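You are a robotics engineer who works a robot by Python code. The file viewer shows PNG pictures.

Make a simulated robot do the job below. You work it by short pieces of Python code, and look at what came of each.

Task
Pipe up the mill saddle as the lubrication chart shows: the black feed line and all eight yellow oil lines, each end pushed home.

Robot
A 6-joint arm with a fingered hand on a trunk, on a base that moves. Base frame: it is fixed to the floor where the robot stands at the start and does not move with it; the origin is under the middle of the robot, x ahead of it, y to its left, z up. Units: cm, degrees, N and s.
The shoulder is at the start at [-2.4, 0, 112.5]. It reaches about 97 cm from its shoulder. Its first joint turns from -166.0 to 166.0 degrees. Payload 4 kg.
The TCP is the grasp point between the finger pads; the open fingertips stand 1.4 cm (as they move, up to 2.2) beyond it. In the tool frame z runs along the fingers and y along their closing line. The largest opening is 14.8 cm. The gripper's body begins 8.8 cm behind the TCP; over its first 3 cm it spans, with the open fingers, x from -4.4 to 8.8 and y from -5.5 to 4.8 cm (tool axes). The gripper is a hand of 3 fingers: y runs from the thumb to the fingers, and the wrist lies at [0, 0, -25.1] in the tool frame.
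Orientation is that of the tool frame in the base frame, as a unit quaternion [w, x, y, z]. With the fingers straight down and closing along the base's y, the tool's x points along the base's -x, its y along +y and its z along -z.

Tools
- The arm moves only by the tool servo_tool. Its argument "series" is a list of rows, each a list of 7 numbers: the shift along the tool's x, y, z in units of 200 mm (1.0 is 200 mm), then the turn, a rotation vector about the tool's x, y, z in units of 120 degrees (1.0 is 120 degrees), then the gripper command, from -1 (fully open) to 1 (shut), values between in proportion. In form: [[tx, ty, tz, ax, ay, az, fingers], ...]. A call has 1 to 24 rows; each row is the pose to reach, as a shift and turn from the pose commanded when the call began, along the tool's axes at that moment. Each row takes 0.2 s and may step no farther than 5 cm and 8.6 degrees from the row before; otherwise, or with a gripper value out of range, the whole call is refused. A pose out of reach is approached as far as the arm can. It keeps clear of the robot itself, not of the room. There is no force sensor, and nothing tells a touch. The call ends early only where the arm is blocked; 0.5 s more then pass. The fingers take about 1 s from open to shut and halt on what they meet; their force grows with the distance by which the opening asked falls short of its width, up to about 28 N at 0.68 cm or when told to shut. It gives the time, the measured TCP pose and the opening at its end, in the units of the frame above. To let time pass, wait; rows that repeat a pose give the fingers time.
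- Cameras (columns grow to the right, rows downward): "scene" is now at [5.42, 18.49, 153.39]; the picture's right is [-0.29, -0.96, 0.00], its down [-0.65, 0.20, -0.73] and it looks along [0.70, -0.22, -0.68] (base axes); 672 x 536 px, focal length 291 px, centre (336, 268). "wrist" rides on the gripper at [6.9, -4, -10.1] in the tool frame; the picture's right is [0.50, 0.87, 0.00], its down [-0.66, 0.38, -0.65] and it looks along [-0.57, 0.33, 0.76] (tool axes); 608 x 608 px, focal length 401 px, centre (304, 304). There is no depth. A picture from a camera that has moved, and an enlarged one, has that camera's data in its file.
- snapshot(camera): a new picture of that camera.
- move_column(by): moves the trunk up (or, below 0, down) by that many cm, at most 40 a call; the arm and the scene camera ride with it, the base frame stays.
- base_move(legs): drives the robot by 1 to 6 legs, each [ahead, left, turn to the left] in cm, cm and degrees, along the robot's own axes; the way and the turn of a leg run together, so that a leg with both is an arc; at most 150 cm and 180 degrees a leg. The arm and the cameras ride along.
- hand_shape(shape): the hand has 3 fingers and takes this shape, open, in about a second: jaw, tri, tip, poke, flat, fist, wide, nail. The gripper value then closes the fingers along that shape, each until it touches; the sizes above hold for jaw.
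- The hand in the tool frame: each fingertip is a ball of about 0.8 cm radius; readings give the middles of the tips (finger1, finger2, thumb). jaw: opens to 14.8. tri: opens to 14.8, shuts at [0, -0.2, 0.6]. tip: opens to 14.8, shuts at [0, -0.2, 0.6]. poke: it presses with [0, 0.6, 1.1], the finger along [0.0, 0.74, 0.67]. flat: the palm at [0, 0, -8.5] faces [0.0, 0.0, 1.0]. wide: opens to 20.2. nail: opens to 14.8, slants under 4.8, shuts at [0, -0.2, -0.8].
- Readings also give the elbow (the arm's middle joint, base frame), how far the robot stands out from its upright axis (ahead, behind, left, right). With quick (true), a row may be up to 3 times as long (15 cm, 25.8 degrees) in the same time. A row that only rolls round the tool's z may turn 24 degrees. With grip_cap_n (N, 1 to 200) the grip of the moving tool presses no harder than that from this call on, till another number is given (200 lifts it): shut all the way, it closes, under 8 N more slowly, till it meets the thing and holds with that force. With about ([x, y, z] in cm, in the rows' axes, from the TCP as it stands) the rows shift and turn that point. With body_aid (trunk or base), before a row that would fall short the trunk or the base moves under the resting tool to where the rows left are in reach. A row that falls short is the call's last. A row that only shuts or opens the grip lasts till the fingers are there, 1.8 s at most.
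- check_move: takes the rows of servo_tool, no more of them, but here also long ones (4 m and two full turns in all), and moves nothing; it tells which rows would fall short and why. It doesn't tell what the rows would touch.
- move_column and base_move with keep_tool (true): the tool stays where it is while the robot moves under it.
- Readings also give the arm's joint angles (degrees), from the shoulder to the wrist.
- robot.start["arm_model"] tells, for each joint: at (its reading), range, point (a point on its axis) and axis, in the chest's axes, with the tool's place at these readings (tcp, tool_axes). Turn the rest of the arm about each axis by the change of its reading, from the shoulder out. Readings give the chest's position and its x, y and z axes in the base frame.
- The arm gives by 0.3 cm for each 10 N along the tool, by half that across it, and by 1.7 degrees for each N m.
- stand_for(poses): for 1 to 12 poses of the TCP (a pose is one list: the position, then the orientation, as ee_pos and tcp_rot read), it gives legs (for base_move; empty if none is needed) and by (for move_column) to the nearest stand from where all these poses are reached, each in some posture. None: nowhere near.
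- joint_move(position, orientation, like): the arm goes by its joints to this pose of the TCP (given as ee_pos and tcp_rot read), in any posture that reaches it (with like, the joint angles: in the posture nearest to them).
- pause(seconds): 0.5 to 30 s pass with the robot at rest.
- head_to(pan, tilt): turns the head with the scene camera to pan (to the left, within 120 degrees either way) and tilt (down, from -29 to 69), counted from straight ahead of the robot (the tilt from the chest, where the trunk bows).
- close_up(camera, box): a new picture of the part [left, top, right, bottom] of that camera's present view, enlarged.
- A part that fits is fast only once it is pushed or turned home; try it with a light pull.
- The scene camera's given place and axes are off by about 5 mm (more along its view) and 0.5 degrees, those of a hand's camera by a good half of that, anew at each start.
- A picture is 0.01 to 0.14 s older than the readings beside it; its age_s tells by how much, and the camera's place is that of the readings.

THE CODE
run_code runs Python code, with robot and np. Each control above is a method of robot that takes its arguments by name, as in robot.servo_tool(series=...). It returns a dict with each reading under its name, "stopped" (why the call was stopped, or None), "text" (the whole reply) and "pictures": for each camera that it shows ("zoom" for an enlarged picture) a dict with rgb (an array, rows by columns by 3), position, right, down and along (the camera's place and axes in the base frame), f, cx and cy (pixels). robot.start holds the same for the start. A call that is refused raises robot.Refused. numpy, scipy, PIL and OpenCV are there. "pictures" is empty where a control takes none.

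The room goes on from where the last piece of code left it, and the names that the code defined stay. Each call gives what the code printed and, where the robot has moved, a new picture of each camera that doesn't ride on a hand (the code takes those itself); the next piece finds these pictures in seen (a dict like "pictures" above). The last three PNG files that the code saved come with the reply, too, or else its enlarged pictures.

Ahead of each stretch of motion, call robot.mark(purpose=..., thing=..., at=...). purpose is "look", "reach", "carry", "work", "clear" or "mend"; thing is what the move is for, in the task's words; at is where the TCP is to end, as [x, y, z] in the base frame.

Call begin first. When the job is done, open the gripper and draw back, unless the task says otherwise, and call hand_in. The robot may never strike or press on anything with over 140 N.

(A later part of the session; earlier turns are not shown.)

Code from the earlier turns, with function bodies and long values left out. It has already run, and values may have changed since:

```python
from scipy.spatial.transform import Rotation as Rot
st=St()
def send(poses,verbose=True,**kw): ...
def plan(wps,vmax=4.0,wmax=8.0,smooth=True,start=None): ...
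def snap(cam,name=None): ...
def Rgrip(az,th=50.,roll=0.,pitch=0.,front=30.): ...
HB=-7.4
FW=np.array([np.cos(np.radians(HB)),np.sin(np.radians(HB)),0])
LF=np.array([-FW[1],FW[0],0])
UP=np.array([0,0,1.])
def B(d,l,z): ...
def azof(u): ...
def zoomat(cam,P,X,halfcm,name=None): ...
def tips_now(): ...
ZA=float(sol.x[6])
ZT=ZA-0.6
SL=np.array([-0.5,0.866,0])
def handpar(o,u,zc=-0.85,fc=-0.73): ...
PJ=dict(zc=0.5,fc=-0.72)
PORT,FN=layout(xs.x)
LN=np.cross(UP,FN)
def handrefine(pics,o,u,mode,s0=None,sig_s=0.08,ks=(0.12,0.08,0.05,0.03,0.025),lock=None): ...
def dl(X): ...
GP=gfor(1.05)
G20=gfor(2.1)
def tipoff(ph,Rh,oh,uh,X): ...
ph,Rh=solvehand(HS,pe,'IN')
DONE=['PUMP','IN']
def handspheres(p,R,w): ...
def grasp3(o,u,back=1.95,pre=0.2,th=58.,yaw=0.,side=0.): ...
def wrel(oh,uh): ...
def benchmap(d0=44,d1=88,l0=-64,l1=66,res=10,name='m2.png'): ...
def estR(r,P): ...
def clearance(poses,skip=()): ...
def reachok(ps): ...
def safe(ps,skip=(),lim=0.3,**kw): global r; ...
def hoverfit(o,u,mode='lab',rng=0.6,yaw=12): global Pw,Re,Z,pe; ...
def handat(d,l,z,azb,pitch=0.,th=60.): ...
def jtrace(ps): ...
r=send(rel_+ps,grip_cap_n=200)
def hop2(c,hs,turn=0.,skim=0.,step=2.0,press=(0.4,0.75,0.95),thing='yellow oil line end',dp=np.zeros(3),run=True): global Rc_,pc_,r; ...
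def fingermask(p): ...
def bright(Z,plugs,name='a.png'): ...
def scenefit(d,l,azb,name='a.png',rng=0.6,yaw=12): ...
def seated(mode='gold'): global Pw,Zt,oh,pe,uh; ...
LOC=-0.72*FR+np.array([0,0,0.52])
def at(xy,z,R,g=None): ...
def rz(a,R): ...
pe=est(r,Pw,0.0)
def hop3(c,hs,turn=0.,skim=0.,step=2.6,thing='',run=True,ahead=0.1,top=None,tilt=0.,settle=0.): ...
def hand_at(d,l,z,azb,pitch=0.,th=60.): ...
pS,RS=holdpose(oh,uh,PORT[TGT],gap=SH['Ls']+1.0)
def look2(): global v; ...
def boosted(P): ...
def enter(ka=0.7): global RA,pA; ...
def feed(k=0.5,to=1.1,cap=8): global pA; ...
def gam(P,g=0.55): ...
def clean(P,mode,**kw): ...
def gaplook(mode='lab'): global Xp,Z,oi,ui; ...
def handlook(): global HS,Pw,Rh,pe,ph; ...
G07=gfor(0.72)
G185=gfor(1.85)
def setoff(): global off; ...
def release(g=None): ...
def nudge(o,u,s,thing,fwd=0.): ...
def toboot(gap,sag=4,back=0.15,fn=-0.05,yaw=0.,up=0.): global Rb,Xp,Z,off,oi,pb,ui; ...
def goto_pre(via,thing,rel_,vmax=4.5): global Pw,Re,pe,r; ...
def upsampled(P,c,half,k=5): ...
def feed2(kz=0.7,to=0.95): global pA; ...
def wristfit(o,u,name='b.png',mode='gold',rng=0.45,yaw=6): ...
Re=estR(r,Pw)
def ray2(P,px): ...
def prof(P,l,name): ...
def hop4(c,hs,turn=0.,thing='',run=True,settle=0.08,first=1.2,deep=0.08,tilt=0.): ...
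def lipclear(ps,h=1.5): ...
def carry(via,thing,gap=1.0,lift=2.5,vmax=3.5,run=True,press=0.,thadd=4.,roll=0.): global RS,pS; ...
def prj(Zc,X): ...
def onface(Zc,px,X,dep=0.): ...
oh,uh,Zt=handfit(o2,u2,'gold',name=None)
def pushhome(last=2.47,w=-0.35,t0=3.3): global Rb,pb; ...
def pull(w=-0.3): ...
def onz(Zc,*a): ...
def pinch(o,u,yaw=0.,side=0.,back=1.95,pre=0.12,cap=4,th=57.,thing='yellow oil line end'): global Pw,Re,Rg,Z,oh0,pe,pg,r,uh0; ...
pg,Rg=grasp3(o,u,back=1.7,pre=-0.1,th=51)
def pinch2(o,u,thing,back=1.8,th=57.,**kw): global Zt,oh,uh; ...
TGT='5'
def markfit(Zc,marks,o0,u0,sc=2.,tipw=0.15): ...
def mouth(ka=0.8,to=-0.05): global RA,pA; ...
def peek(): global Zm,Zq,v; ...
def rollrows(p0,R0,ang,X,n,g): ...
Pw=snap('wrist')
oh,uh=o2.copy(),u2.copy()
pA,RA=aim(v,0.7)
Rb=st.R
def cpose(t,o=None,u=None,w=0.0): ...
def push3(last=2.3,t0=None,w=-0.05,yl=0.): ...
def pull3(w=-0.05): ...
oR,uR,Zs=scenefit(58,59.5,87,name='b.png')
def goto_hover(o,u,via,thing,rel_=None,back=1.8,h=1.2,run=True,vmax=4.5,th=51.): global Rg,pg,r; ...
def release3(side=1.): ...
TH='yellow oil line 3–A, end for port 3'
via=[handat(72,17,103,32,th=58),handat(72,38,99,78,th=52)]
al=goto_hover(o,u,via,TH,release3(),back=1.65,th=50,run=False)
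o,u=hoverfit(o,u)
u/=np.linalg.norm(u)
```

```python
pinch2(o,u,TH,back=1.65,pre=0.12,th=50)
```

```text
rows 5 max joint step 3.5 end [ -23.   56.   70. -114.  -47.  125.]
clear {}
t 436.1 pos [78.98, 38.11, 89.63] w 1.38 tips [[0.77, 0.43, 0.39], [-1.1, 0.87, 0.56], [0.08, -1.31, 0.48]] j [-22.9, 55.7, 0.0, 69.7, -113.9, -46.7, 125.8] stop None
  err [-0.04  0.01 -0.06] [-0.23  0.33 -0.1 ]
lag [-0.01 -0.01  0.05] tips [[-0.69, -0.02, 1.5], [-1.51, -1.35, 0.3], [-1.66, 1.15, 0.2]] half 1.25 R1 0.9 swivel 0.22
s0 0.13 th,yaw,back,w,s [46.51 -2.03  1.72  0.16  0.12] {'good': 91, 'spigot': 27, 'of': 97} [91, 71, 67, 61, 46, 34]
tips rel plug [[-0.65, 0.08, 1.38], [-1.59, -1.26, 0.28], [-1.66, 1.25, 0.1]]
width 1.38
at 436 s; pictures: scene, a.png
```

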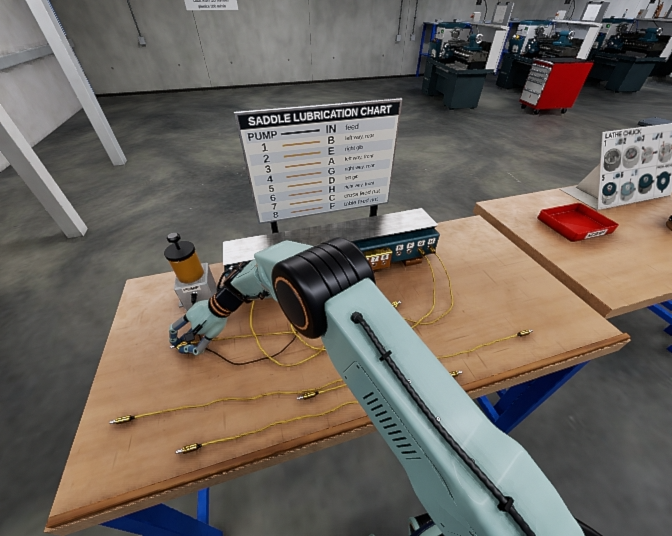

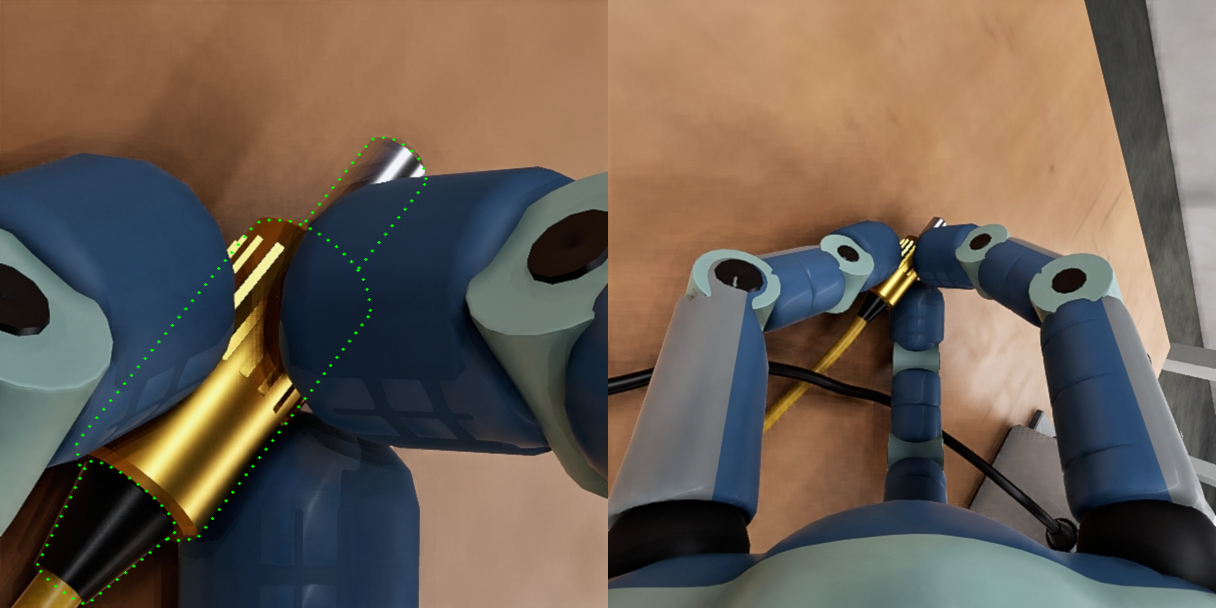

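```python
def skimto(c,turn,thing,up=0.12,step=3.0,tilt=0.):
    t=tips_now();pin=oh+uh*(((t[1]+t[2])/2-oh)@uh);a0=st.p+st.R.apply(pin);R0=st.R;D=c-a0;D[2]=0;L=np.linalg.norm(D)
    n=int(np.ceil(max(L/step,abs(turn)/7.)))+1;w=np.ones(n);w[0]=.4;w[-1]=.5;fs=np.cumsum(w)/w.sum();ps=[]
    for k,f in enumerate(fs):
        R=rz(turn*f,R0);ps.append((a0+D*f-R.apply(pin)+UP*(up if k<n-1 else 0.03),R,GP))
    robot.mark(purpose='carry',thing=thing,at=ps[-1][0].tolist());safe(ps);seated();t=tips_now();print('half',round(np.linalg.norm(t[1]-t[2])/2,2),'width',r['width'],'plug',dl(pe+Re.apply(oh)).round(2),round(azof(Re.apply(uh))-HB,1))
skimto(B(66.5,59.3,ZA),11,TH)
```

```text
rows 6 max joint step 2.5 end [ -33.   61.   60. -119.  -49.  132.]
clear {}
t 437.8 pos [73.54, 49.84, 89.73] w 1.35 tips [[0.74, 0.45, 0.29], [-1.1, 0.87, 0.56], [0.06, -1.23, 0.41]] j [-33.0, 60.7, 0.0, 60.3, -119.3, -49.0, 131.4] stop None
  err [ 0.07 -0.37  0.01] [0.15 0.07 0.07]
lag [ 0.13 -0.35  0.03]
s0 0.13 th,yaw,back,w,s [50.46 -2.81  1.7   0.06  0.16] {'good': 84, 'spigot': 29, 'of': 97} [84, 69, 65, 54, 49, 30]
tips rel plug [[-0.93, 0.2, 1.31], [-1.66, -1.18, 0.16], [-1.62, 1.23, 0.06]]
half 1.2 width 1.35 plug [66.65 60.54 88.8 ] 92.1
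at 438 s; pictures: scene, a.png
```

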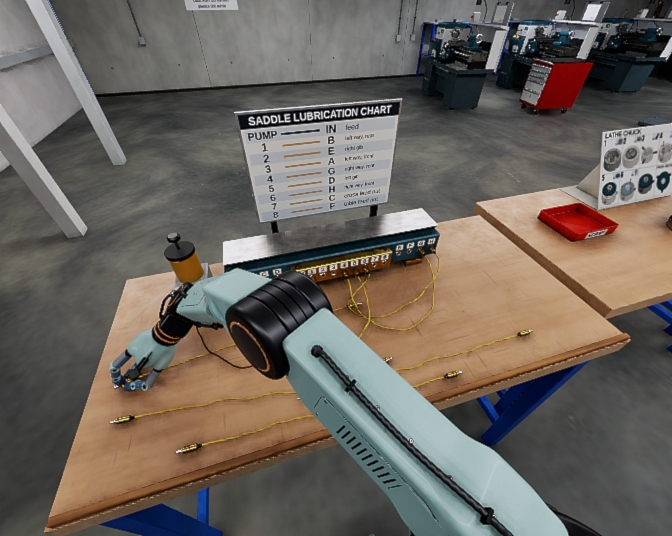

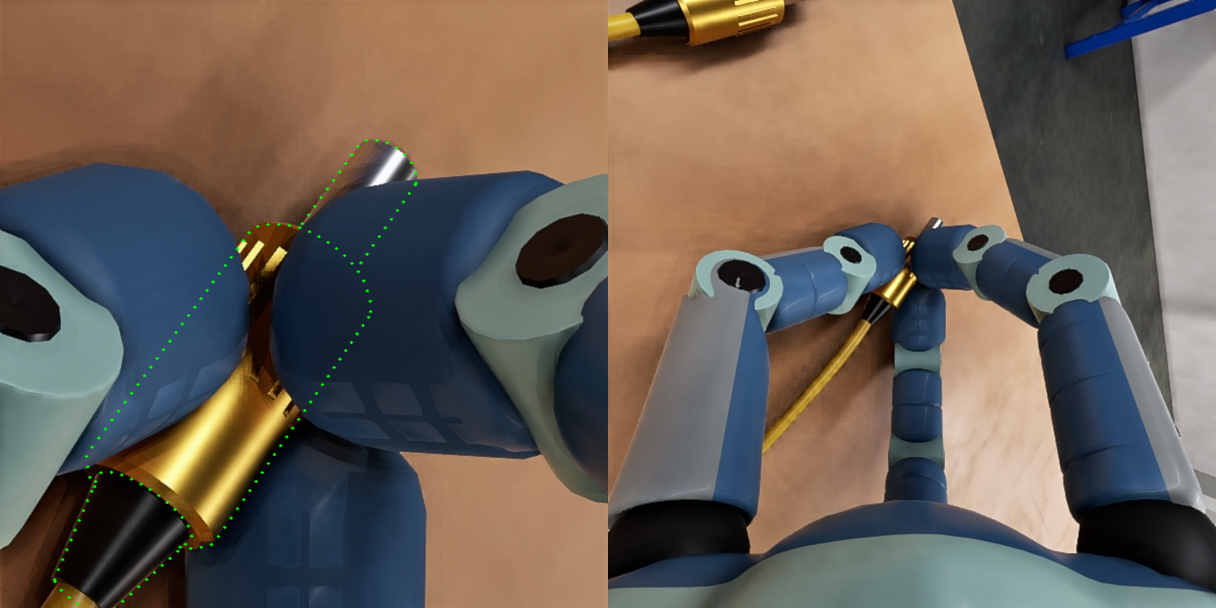

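```python
Re=estR(r,Pw);print(azof(Re.apply(uh))-HB)
oR2,uR2=wristfit(oR+FW*0.4,uR,rng=0.7)
```

```text
103.28906146270768
good [65, 56, 53, 50, 42, 38, 31, 29, 28] score 0.148
[58.1  59.61 88.64] 85.4
at 438 s; pictures: b.png
```

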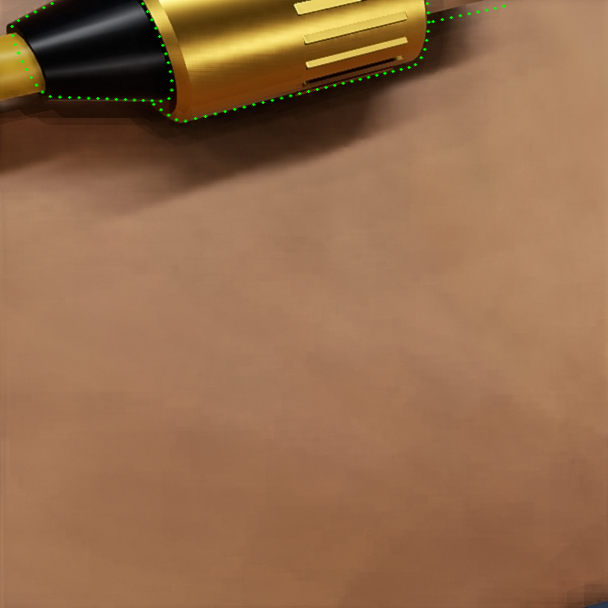

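```python
oR,uR=oR2,(uR+uR2)/np.linalg.norm(uR+uR2)
hop4(oR-uR*1.3,1.2,turn=-1,thing=TH,tilt=-6,settle=0,deep=0.22);print(((pe+st.R.apply(tips_now()))[:,2]-ZT).round(2))
```

```text
[[0.0, 1.44], [1.2, 2.24], [4.08, 2.6], [7.12, 2.6], [8.64, 2.6], [8.64, 2.05], [8.64, 1.6], [8.64, 1.13]]
rows 8 max joint step 9.2 end [-36.  51.  86. -96. -44. 107.]
clear {}
t 439.9 pos [64.84, 50.25, 90.21] w 1.42 tips [[1.22, 0.43, 0.51], [-1.13, 0.86, 0.43], [0.05, -1.27, 0.44]] j [-35.7, 51.0, 0.0, 86.2, -95.7, -44.5, 106.5] stop None
  err [-0.   -0.16  0.15] [ 0.18 -0.01 -0.15]
lag [ 0.04 -0.15  0.2 ]
s0 0.11 th,yaw,back,w,s [65.   -3.49  1.92 -0.58  0.12] {'good': 94, 'spigot': 26, 'of': 108} [94, 93, 93, 66, 66, 38]
tips rel plug [[-1.09, 0.31, 1.17], [-1.87, -1.17, -0.51], [-1.85, 1.14, -0.6]]
width 1.42
[2.95 1.35 1.35]
at 440 s; pictures: scene, a.png
```

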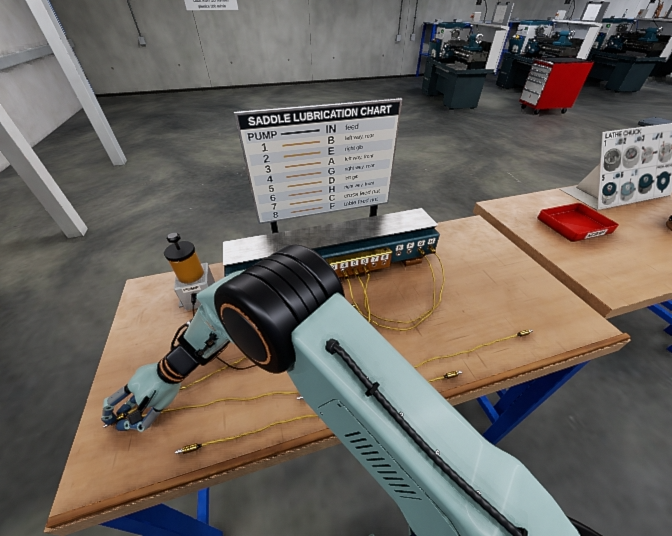

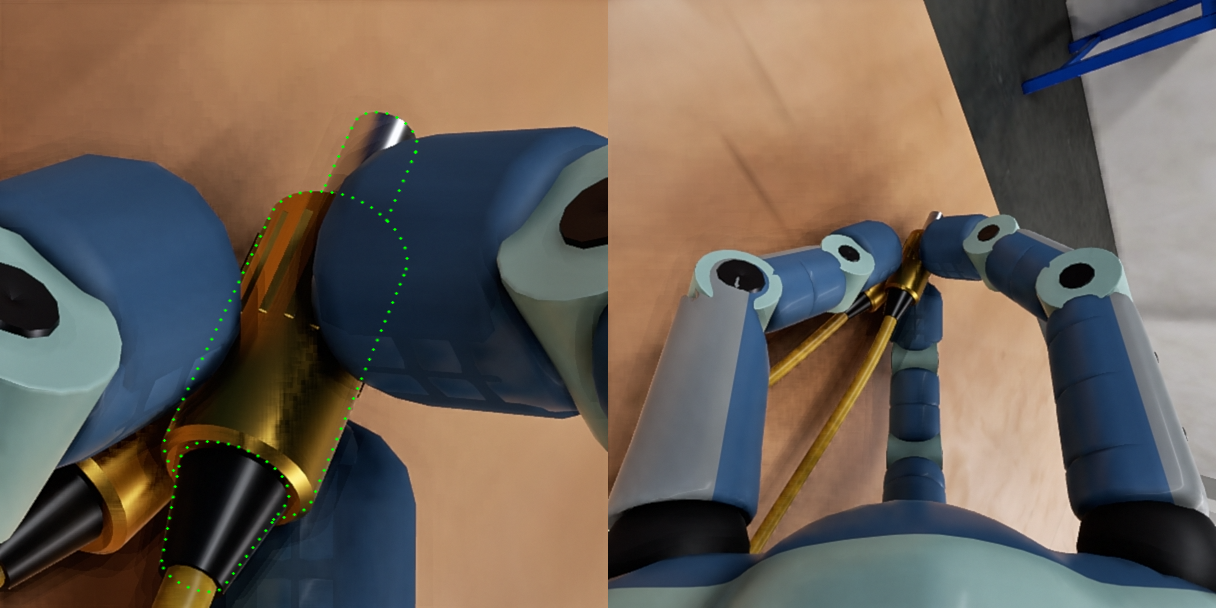

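```python
wp1=[(st.p+UP*2.5,st.R,GP),handat(56,62,100,100,8),handat(56,62,122,95,22)]
ps1=plan(wp1,vmax=3.5,wmax=7);print(reachok(ps1));print(jtrace(ps1)[0].round(0)[::2].tolist())
wp2=[handat(58,61,136,90,29),handat(61,60,146,88,32)]
ps2=plan(wp2,vmax=3.0,start=ps1[-1]);print(reachok(ps1+ps2));print(jtrace(ps1+ps2)[0].round(0)[len(ps1)::2].tolist())
benchmap(44,88,-35,72,res=11)
```

```text
rows 12 max joint step 3.6 end [-39.  27.  91. -81. -55. 115.]
True
[[-36.0, 51.0, 86.0, -96.0, -44.0, 106.0], [-36.0, 47.0, 87.0, -95.0, -46.0, 108.0], [-38.0, 44.0, 88.0, -88.0, -52.0, 105.0], [-38.0, 39.0, 90.0, -85.0, -53.0, 107.0], [-38.0, 34.0, 91.0, -83.0, -54.0, 109.0], [-38.0, 29.0, 91.0, -82.0, -55.0, 113.0], [-39.0, 27.0, 91.0, -81.0, -55.0, 115.0]]
rows 22 max joint step 4.6 end [-37.  19.  69. -88. -51. 143.]
True
[[-39.0, 27.0, 91.0, -81.0, -55.0, 115.0], [-39.0, 24.0, 90.0, -80.0, -54.0, 118.0], [-39.0, 21.0, 87.0, -80.0, -53.0, 123.0], [-38.0, 19.0, 82.0, -82.0, -51.0, 129.0], [-37.0, 19.0, 74.0, -86.0, -51.0, 138.0], [-37.0, 19.0, 69.0, -88.0, -51.0, 143.0]]
at 440 s; pictures: m2.png
```

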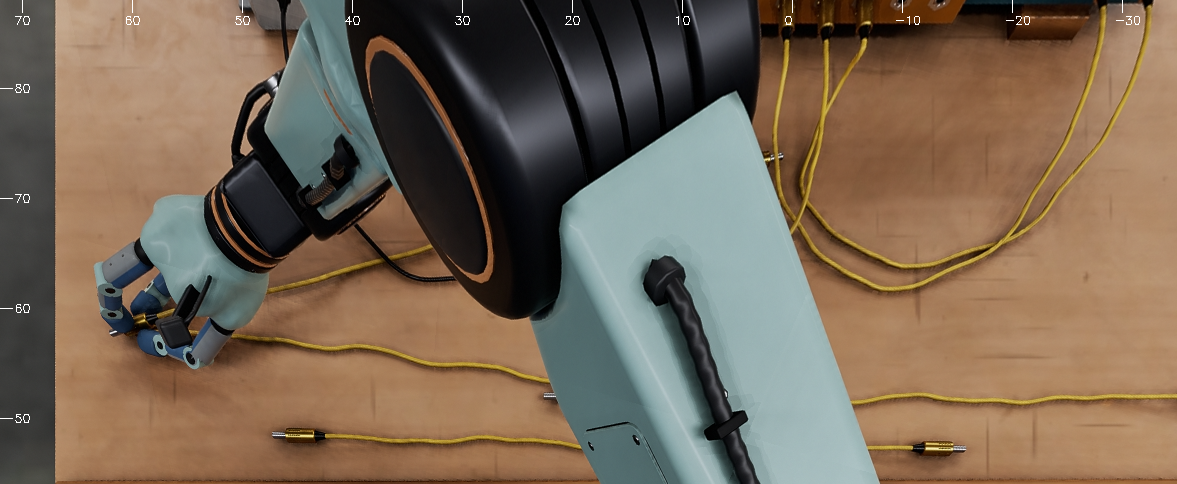

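```python
Ps=snap('scene');Zs=zoomat('scene',Ps,B(72,0,ZA),12,'a.png')
```

```text
at 440 s; pictures: a.png
```

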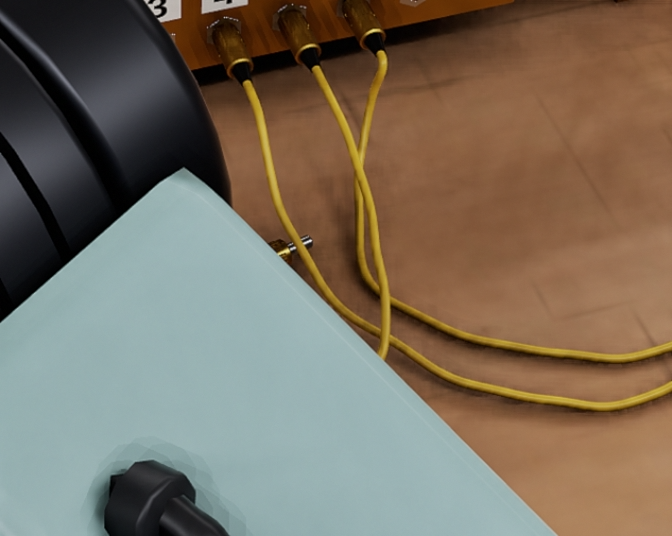

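```python
ps=plan(wp1+wp2,vmax=3.0,wmax=7)
robot.mark(purpose='carry',thing='yellow oil line 3–A (draw it out from under the fitted lines)',at=ps[-1][0].tolist())
safe(ps,grip_cap_n=5);seated()
benchmap(44,88,-35,72,res=11)
```

```text
rows 21 max joint step 4.7 end [-37.  19.  69. -88. -51. 143.]
clear {}
t 444.9 pos [68.06, 51.28, 146.73] w 1.24 tips [[0.75, 0.44, 0.38], [-1.16, 0.88, 0.6], [0.05, -1.27, 0.44]] j [-37.3, 19.4, 0.0, 68.7, -88.7, -50.6, 143.0] stop None
  err [-0.07  0.17  0.03] [-0.09 -0.08  0.05]
lag [-0.05  0.18  0.06]
s0 0.12 th,yaw,back,w,s [58.02 -1.52  1.69 -0.13  0.09] {'good': 90, 'spigot': 26, 'of': 101} [90, 90, 90, 83, 34, 28]
tips rel plug [[-0.92, 0.19, 1.27], [-1.59, -1.3, -0.08], [-1.59, 1.23, -0.2]]
at 454 s; pictures: scene, a.png, m2.png
```

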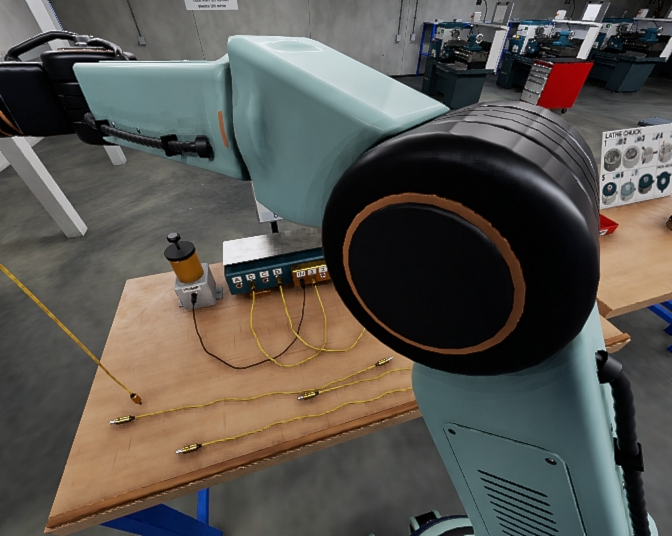

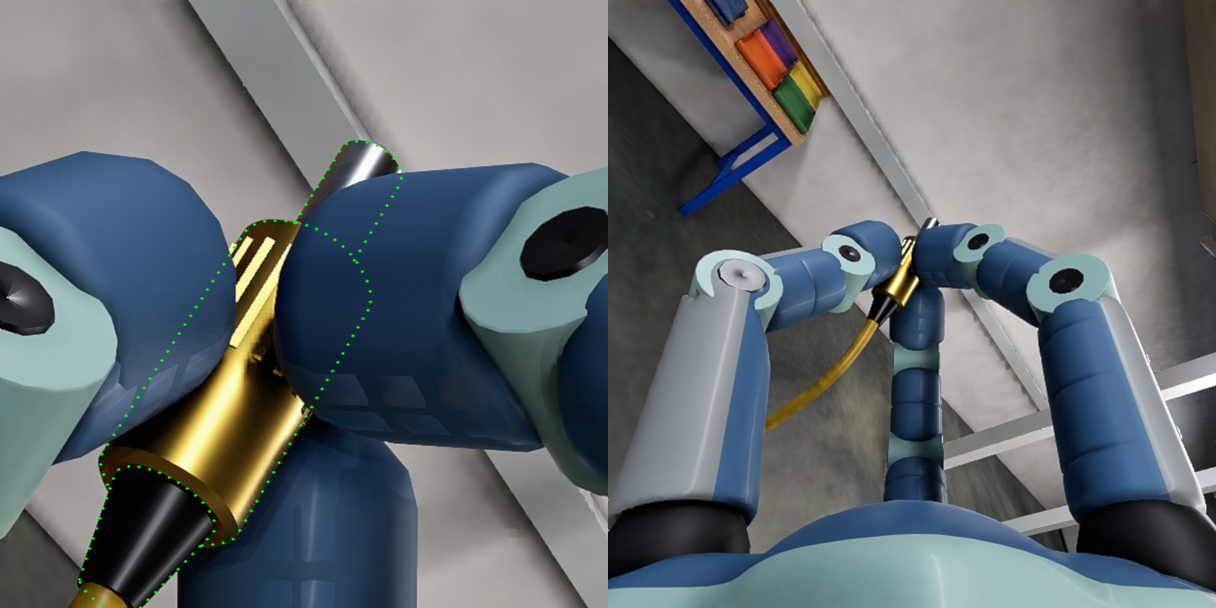

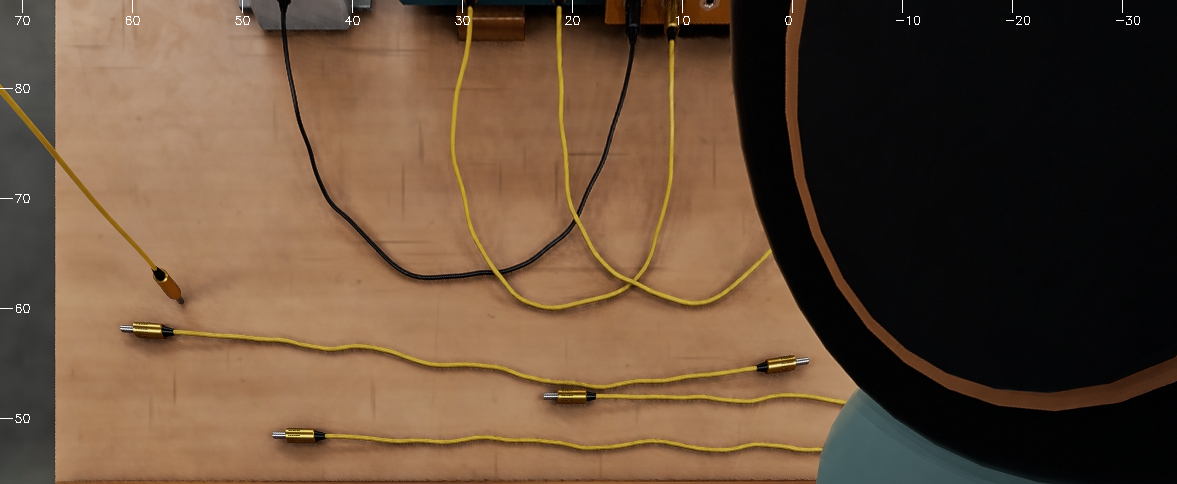

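```python
oR,uR,Zs=scenefit(55.1,-0.4,-84,name='b.png')
c=oR-uR*1.3-FW*0.15+LF*0.1
t=tips_now();pin=oh+uh*(((t[1]+t[2])/2-oh)@uh)
def onridge(c,azb,z,th=57.):
    R=Rgrip(HB+azb,th);q=c-R.apply(pin);q[2]=ZT+z-R.apply(LOC)[2];return q,R,GP
azr=azof(uR)-HB+15
wp=[handat(65.5,59,145.5,88,32),handat(66.5,51,141,84,27),handat(66.5,38,135,62,19),handat(64.5,24,123,28,11),handat(60.5,11,107,-20,4),onridge(c-rz(azr,Rot.identity()).apply(FW)*1.0,azr+6,6.5),onridge(c,azr,2.6)]
ps=plan(wp,vmax=4.2,wmax=8)+[onridge(c,azr,z) for z in(2.05,1.6,1.13)]
print(reachok(ps),jtrace(ps)[0].round(0)[::3].tolist());clearance(ps)
```

```text
good [100, 99, 78, 66, 42, 37, 33, 32, 27] score 0.469
[54.93 -0.07 88.64] az bench -81.7
BAD 14 [-29.  -8. 144.  45. -38.  30.] 0.0
BAD 15 [-31.  -5. 145.  54. -45.  29.] 0.0
BAD 16 [-32.  -0. 146.  61. -51.  31.] 0.0
BAD 17 [-33.   5. 145.  68. -56.  34.] 0.0
BAD 18 [-34.   9. 144.  74. -59.  37.] 0.0
rows 28 max joint step 27.6 end [-28.  36. 132.  98. -61.  54.]
False [[-37.0, 19.0, 69.0, -89.0, -51.0, 143.0], [-29.0, 19.0, 71.0, -90.0, -56.0, 142.0], [-21.0, 4.0, 96.0, -87.0, -47.0, 133.0], [-18.0, -8.0, 119.0, -72.0, -30.0, 119.0], [-20.0, -13.0, 135.0, -11.0, -20.0, 66.0], [-29.0, -8.0, 144.0, 45.0, -38.0, 30.0], [-33.0, 5.0, 145.0, 68.0, -56.0, 34.0], [-34.0, 17.0, 141.0, 86.0, -62.0, 43.0], [-29.0, 31.0, 134.0, 98.0, -62.0, 51.0], [-28.0, 35.0, 132.0, 98.0, -61.0, 53.0]]
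clear {}
at 459 s; pictures: scene, b.png
```

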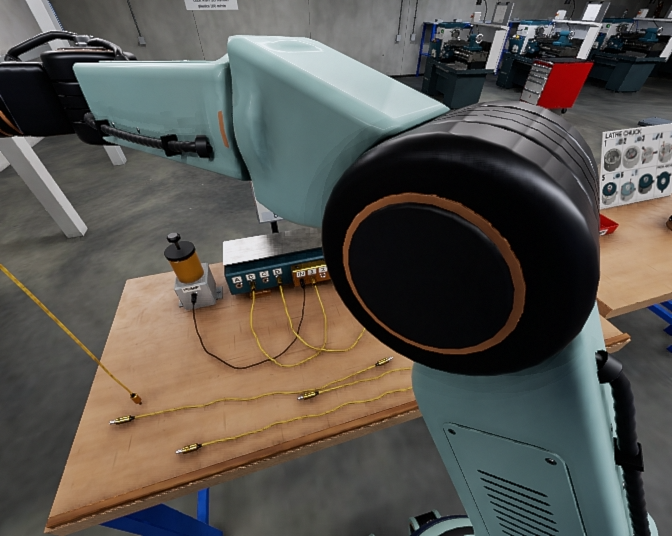

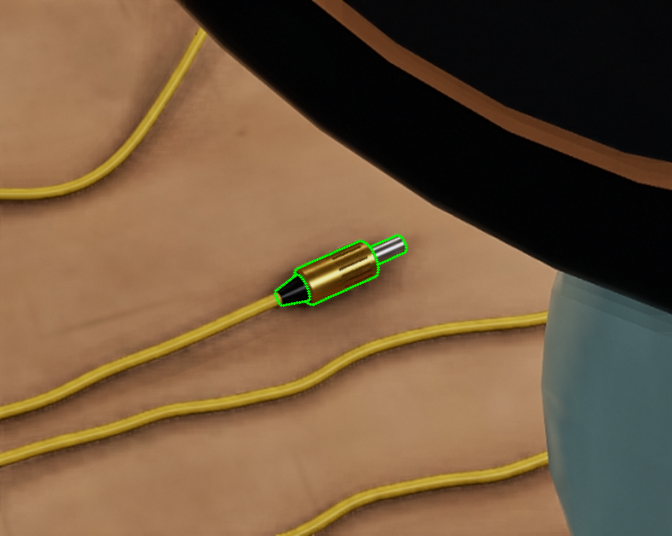

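```python
wp=[handat(65.5,59,145.5,88,32),handat(67.5,51,141,84,27),handat(71,38,134,62,18),handat(73,24,122,22,8),handat(69,11,106,-28,2),onridge(c+FW*3+LF*1.5,azr+8,7.5),onridge(c,azr,2.6)]
ps=plan(wp,vmax=4.2,wmax=8)+[onridge(c,azr,z) for z in(2.05,1.6,1.13)]
ok=reachok(ps);print(ok,jtrace(ps)[0].round(0)[::3].tolist())
if ok:
    robot.mark(purpose='carry',thing=TH+' (lay the line down and seat the plug deeper in the fingers)',at=ps[-1][0].tolist())
    safe(ps,grip_cap_n=4);seated();print(r['width']);benchmap(44,88,-35,72,res=11)
```

```text
rows 29 max joint step 34.3 end [-28.  36. 132.  98. -61.  54.]
True [[-37.0, 19.0, 69.0, -89.0, -51.0, 143.0], [-29.0, 21.0, 69.0, -91.0, -56.0, 143.0], [-20.0, 10.0, 89.0, -90.0, -49.0, 136.0], [-16.0, 1.0, 106.0, -81.0, -33.0, 128.0], [-18.0, -2.0, 118.0, -36.0, -15.0, 89.0], [-23.0, 1.0, 127.0, 43.0, -27.0, 26.0], [-27.0, 9.0, 129.0, 67.0, -46.0, 22.0], [-29.0, 18.0, 130.0, 84.0, -58.0, 31.0], [-28.0, 28.0, 133.0, 97.0, -61.0, 45.0], [-28.0, 34.0, 132.0, 99.0, -61.0, 52.0]]
rows 29 max joint step 34.3 end [-28.  36. 132.  98. -61.  54.]
clear {}
t 465.7 pos [54.54, -5.49, 90.22] w 1.15 tips [[1.17, 0.53, 0.41], [-1.16, 0.88, 0.6], [-0.02, -1.2, 0.49]] j [-28.2, 35.6, 0.0, 131.6, 98.2, -61.6, 53.4] stop None
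  err [0.19 0.04 0.16] [-0.35 -0.11  0.2 ]
lag [0.1  0.1  0.21]
s0 0.16 th,yaw,back,w,s [64.82 -1.95  2.   -0.54  0.14] {'good': 87, 'spigot': 23, 'of': 102} [87, 85, 85, 65, 64, 41]
tips rel plug [[-1.11, 0.27, 1.31], [-1.88, -1.23, -0.38], [-1.84, 1.18, -0.42]]
1.15
at 466 s; pictures: scene, a.png, m2.png
```

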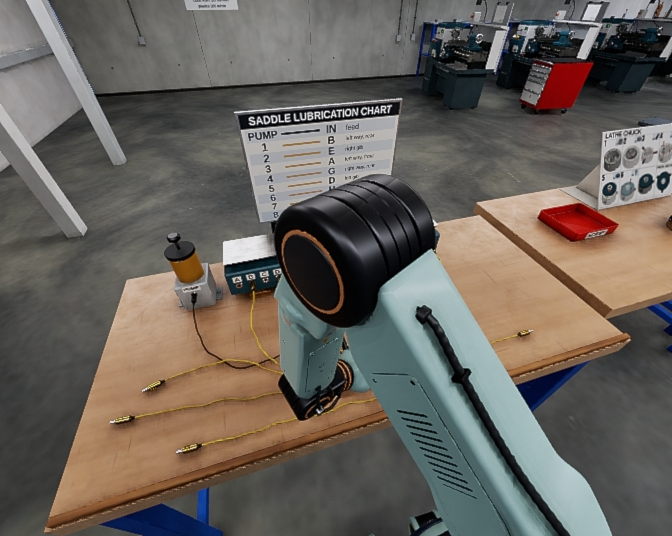

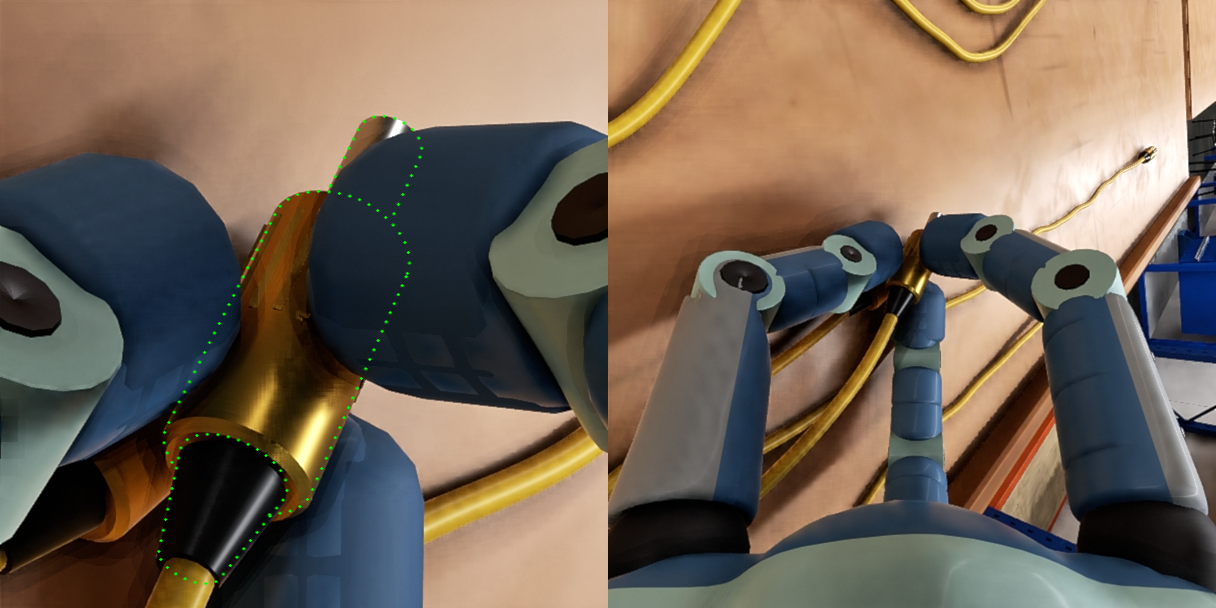

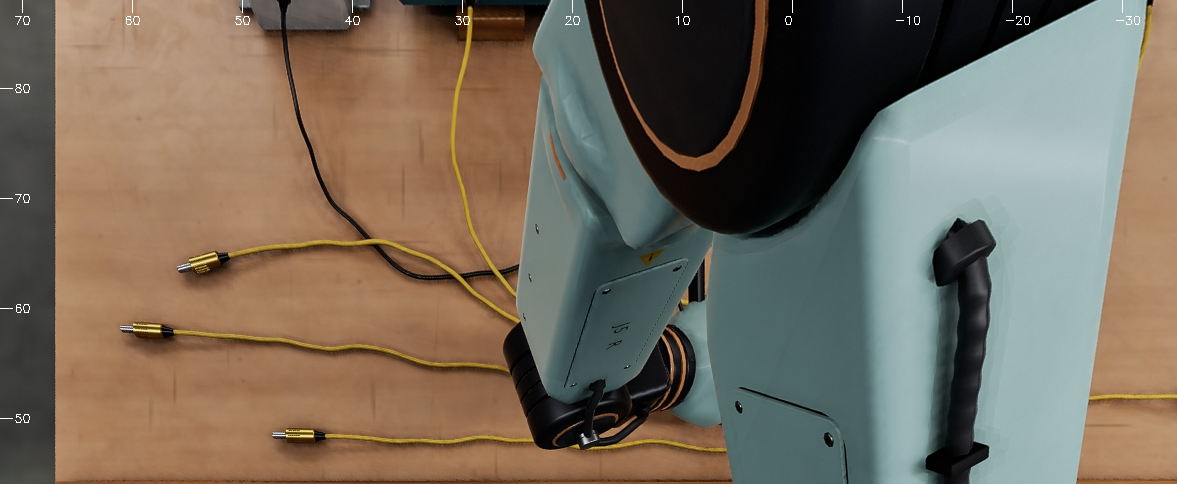

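```python
TGT='3'
via=[handat(63,-3.5,96.5,-42)]
ps=carry(via,TH,run=False,roll=18,thadd=7)
X_=[(pS+FN*1.6,RS,GP)];clearance(X_)
carry(via,TH,roll=18,thadd=7)
```

```text
[[-28.0, 36.0, 132.0, 98.0, -62.0, 53.0], [-22.0, 27.0, 136.0, 84.0, -60.0, 49.0], [-12.0, 23.0, 139.0, 53.0, -55.0, 53.0], [-6.0, 28.0, 138.0, 22.0, -57.0, 69.0], [1.0, 35.0, 130.0, -6.0, -62.0, 80.0]] 10.5
rows 14 max joint step 10.5 end [  1.  38. 124.  -6. -59.  81.]
True
clear {'plug4': (1.58, 13, 12), 'manifold': (2.67, 13, 0)}
clear {'manifold': (1.07, 0, 0), 'plug1': (2.7, 0, 29), 'plug4': (0.88, 0, 14)}
[[-28.0, 36.0, 132.0, 98.0, -62.0, 53.0], [-22.0, 27.0, 136.0, 84.0, -60.0, 49.0], [-12.0, 23.0, 139.0, 53.0, -55.0, 53.0], [-6.0, 28.0, 138.0, 22.0, -57.0, 69.0], [1.0, 35.0, 130.0, -6.0, -62.0, 80.0]] 10.5
rows 14 max joint step 10.5 end [  1.  38. 124.  -6. -59.  81.]
clear {'plug4': (1.58, 13, 12), 'manifold': (2.67, 13, 0)}
t 469.1 pos [78.11, -4.61, 94.03] w 1.04 tips [[0.98, 0.49, 0.44], [-1.17, 0.79, 0.6], [-0.01, -1.38, 0.57]] j [0.8, 37.7, 0.0, 124.3, -5.8, -59.1, 80.4] stop None
  err [ 0.02 -0.13 -0.13] [-0.09 -0.04 -0.13]
[('2', np.float64(1.02)), ('3', np.float64(1.02))]
dp [-0.01 -0.01 -0.02] dr [-0.01  0.01  0.01] res [-0.0, 0.0, 0.0, -0.0]
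s0 0.07 th,yaw,back,w,s [72.95  2.34  1.88 -0.41  0.04] {'good': 85, 'spigot': 21, 'of': 100} [85, 84, 81, 56, 51, 27]
tip: depth -1.13 left -0.14 up -0.40 yaw -2.8 pitch -5.1
lag [-0.02 -0.11 -0.03] width 1.04
at 469 s; pictures: scene, a.png
```

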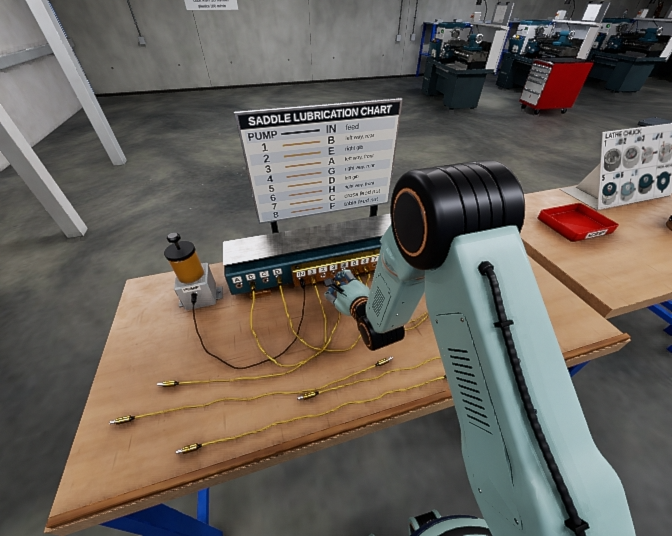

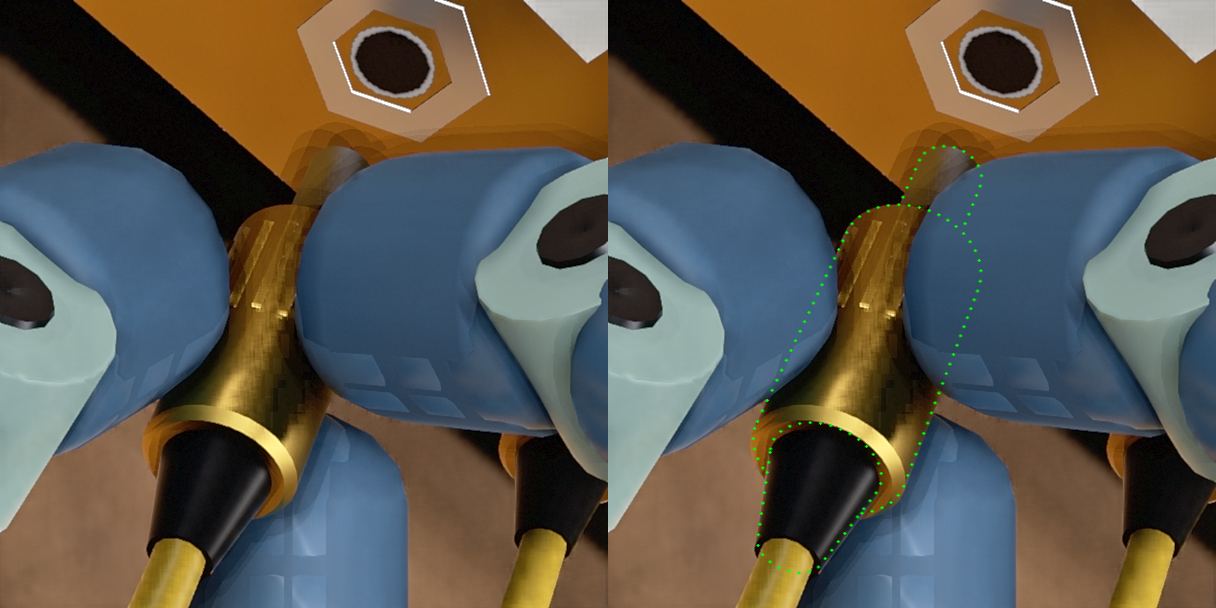

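```python
marks={0:[(296,198),(312,160),(325,147),(345,146),(362,156),(369,166)],
1:[(234,238),(245,218),(262,207),(290,204),(315,208),(150,417),(142,437),(146,460),(157,477),(328,405),(315,440),(298,490),(283,510),(258,518)],
2:[(158,470),(152,510),(147,548),(270,497),(240,535),(210,572),(175,438),(205,430),(240,441),(264,465)]}
o2,u2=markfit(Zt,marks,oh,uh,sc=1.);wrel(o2,u2);v=tipoff(ph,Rh,o2,u2,PORT[TGT])
for s0_,sg in((-0.06,0.05),(0.0,0.3)):
    o3,u3,inf=handrefine([Zt],o2,u2,'gold',s0=s0_,sig_s=sg,ks=(0.04,0.03,0.025));print(np.round(handpar(o3,u3,**PJ),2),inf);tipoff(ph,Rh,o3,u3,PORT[TGT])
bright(Zt,[(o2,u2)])
```

```text
[72.73  1.89  1.71 -0.51 -0.04] [-1.5, -1.1, -0.4, -0.2, -0.9, -1.3, 0.5, 1.8, 2.1, 0.9, 0.9, 0.7, 0.7, -0.6, -1.6, 0.1, 0.1, 1.1, 0.7, -0.7, -0.1, 0.1, -0.1, 0.6, -0.1, -1.0, -2.1, -0.4, -0.4, -1.5, 0.0, 1.0, -0.2]
tips rel plug [[-1.19, 0.05, 1.25], [-1.5, -1.31, -0.46], [-1.65, 1.11, -0.49]]
tip: depth -1.29 left -0.06 up -0.25 yaw -2.5 pitch -4.7
[73.15  2.32  1.69 -0.53 -0.05] {'good': 84, 'spigot': 21, 'of': 90}
tip: depth -1.30 left -0.07 up -0.26 yaw -2.8 pitch -5.3
[72.88  2.08  1.74 -0.49 -0.01] {'good': 86, 'spigot': 21, 'of': 89}
tip: depth -1.26 left -0.09 up -0.29 yaw -2.6 pitch -4.9
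at 469 s; pictures: scene, a.png
```

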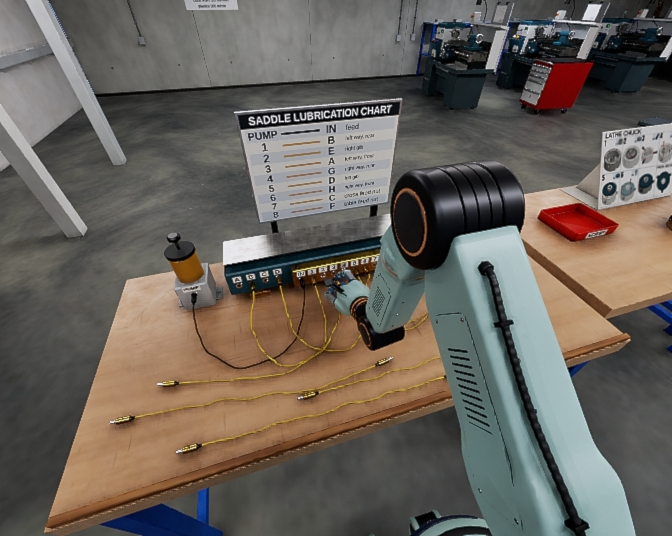

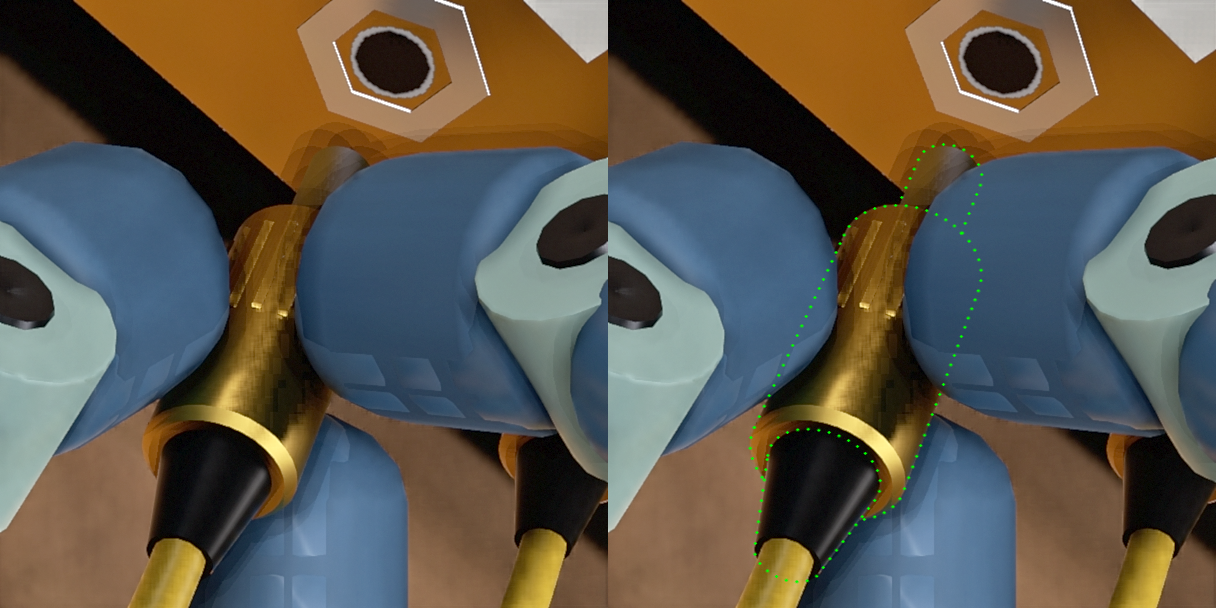

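```python
def refit(Zc=None):
    global oh,uh,v
    t=tips_now();s0=float(((t[1]+t[2])/2)@SL)-0.12
    oh,uh,inf=handrefine([Zc or Zt],oh,uh,'gold',s0=s0,sig_s=0.05,ks=(0.05,0.04,0.03,0.025));print(np.round(handpar(oh,uh,**PJ),2),inf);v=tipoff(ph,Rh,oh,uh,PORT[TGT])
oh,uh=o2.copy(),u2.copy();v=tipoff(ph,Rh,oh,uh,PORT[TGT])
mouth(0.9,to=0.1)
```

```text
tip: depth -1.29 left -0.06 up -0.25 yaw -2.5 pitch -4.7
rows 2 max joint step 5.8 end [  2.  41. 122.  -9. -64.  81.]
clear {'manifold': (1.37, 1, 0), 'plug4': (0.86, 1, 14)}
t 470.1 pos [79.44, -4.75, 94.11] w 0.99 tips [[1.02, 0.53, 0.5], [-1.17, 0.79, 0.6], [-0.01, -1.38, 0.57]] j [2.1, 40.7, 0.0, 121.9, -9.3, -64.2, 80.6] stop None
  err [ 0.01 -0.03 -0.06] [-0.   -0.07 -0.24]
dp [-0.04  0.04 -0.06] dr [-0.01  0.01  0.02] res [-0.0, 0.0]
['2'] lag [-0.08 -0.03  0.02] width 0.99
tip: depth 0.05 left 0.08 up 0.05 yaw -0.2 pitch -0.5
bore px [[354. 149.]] tip px [[353. 134.]]
at 470 s; pictures: scene, a.png
```

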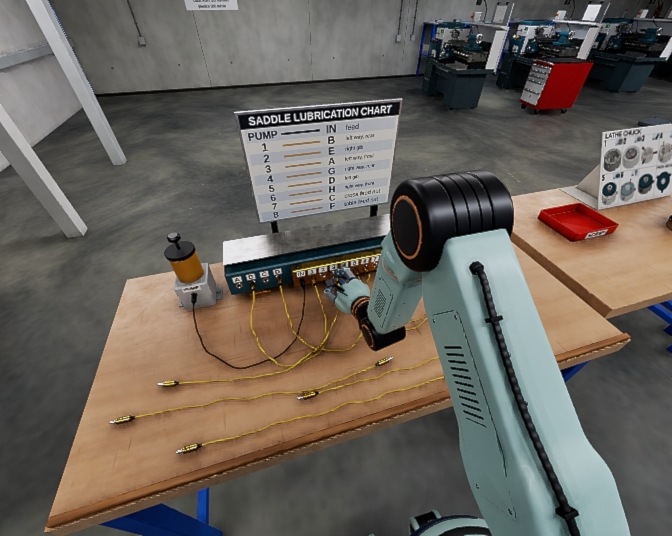

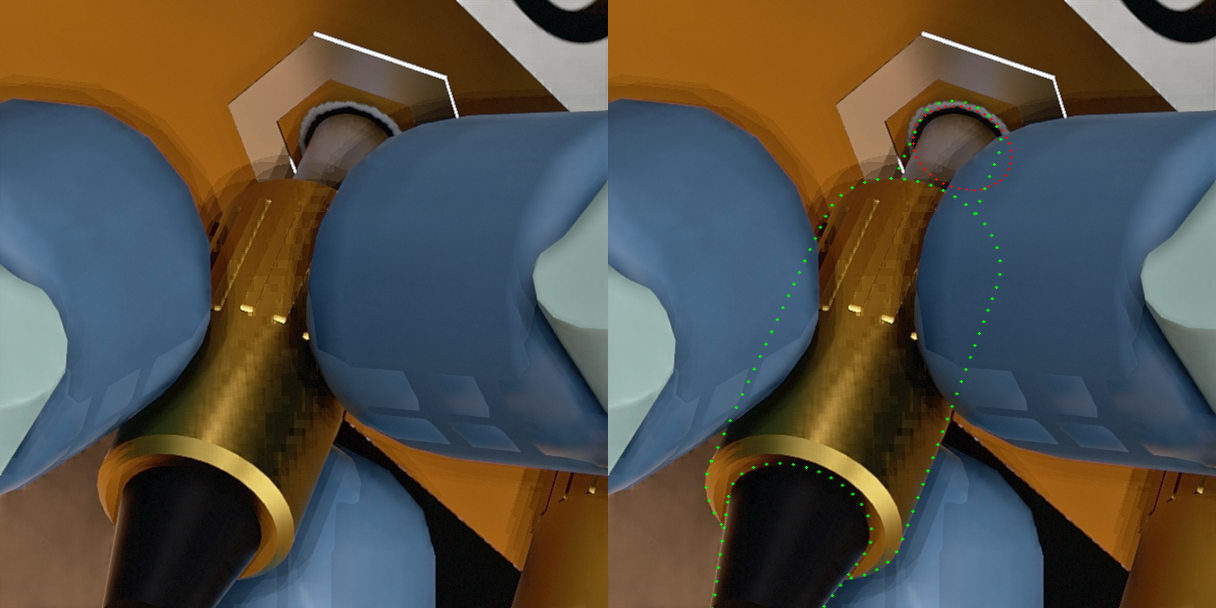

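```python
def feed3(d=0.75,dl_=0.,dz=0.):
    p0=st.p+LN*dl_+UP*dz
    safe([(p0+FN*0.15,RA,G07),(p0+FN*d*0.47,RA,G07),(p0+FN*d*0.78,RA,G07),(p0+FN*d,RA,G07)],lim=-0.5,grip_cap_n=9);handlook();gaplook()
feed3(0.78,dl_=-0.04)
```

```text
rows 4 max joint step 0.5 end [  2.  41. 120. -10. -63.  81.]
clear {'manifold': (0.64, 3, 0), 'plug4': (0.56, 3, 15), 'plug1': (2.74, 3, 29)}
t 471.2 pos [80.02, -4.8, 94.15] w 1.05 tips [[0.68, 0.49, 0.39], [-1.1, 0.69, 0.7], [-0.09, -1.19, 0.61]] j [2.0, 41.1, 0.0, 120.6, -9.2, -63.2, 80.8] stop None
  err [-0.18  0.06 -0.02] [ 0.07 -0.17 -0.32]
dp [-0.02  0.05 -0.03] dr [-0.    0.01  0.01] res [-0.0, -0.0]
['2'] lag [-0.14  0.    0.01] width 1.05
gap 0.80 sag -2.3 yaw -3.0 {'n': 167, 'good': 30, 'rms': 0.006689671858515204} 0.202
tips [[-1.08, -0.33, 0.92], [-1.18, -1.07, -0.79], [-1.38, 1.03, -0.1]]
at 471 s; pictures: scene, a.png
```

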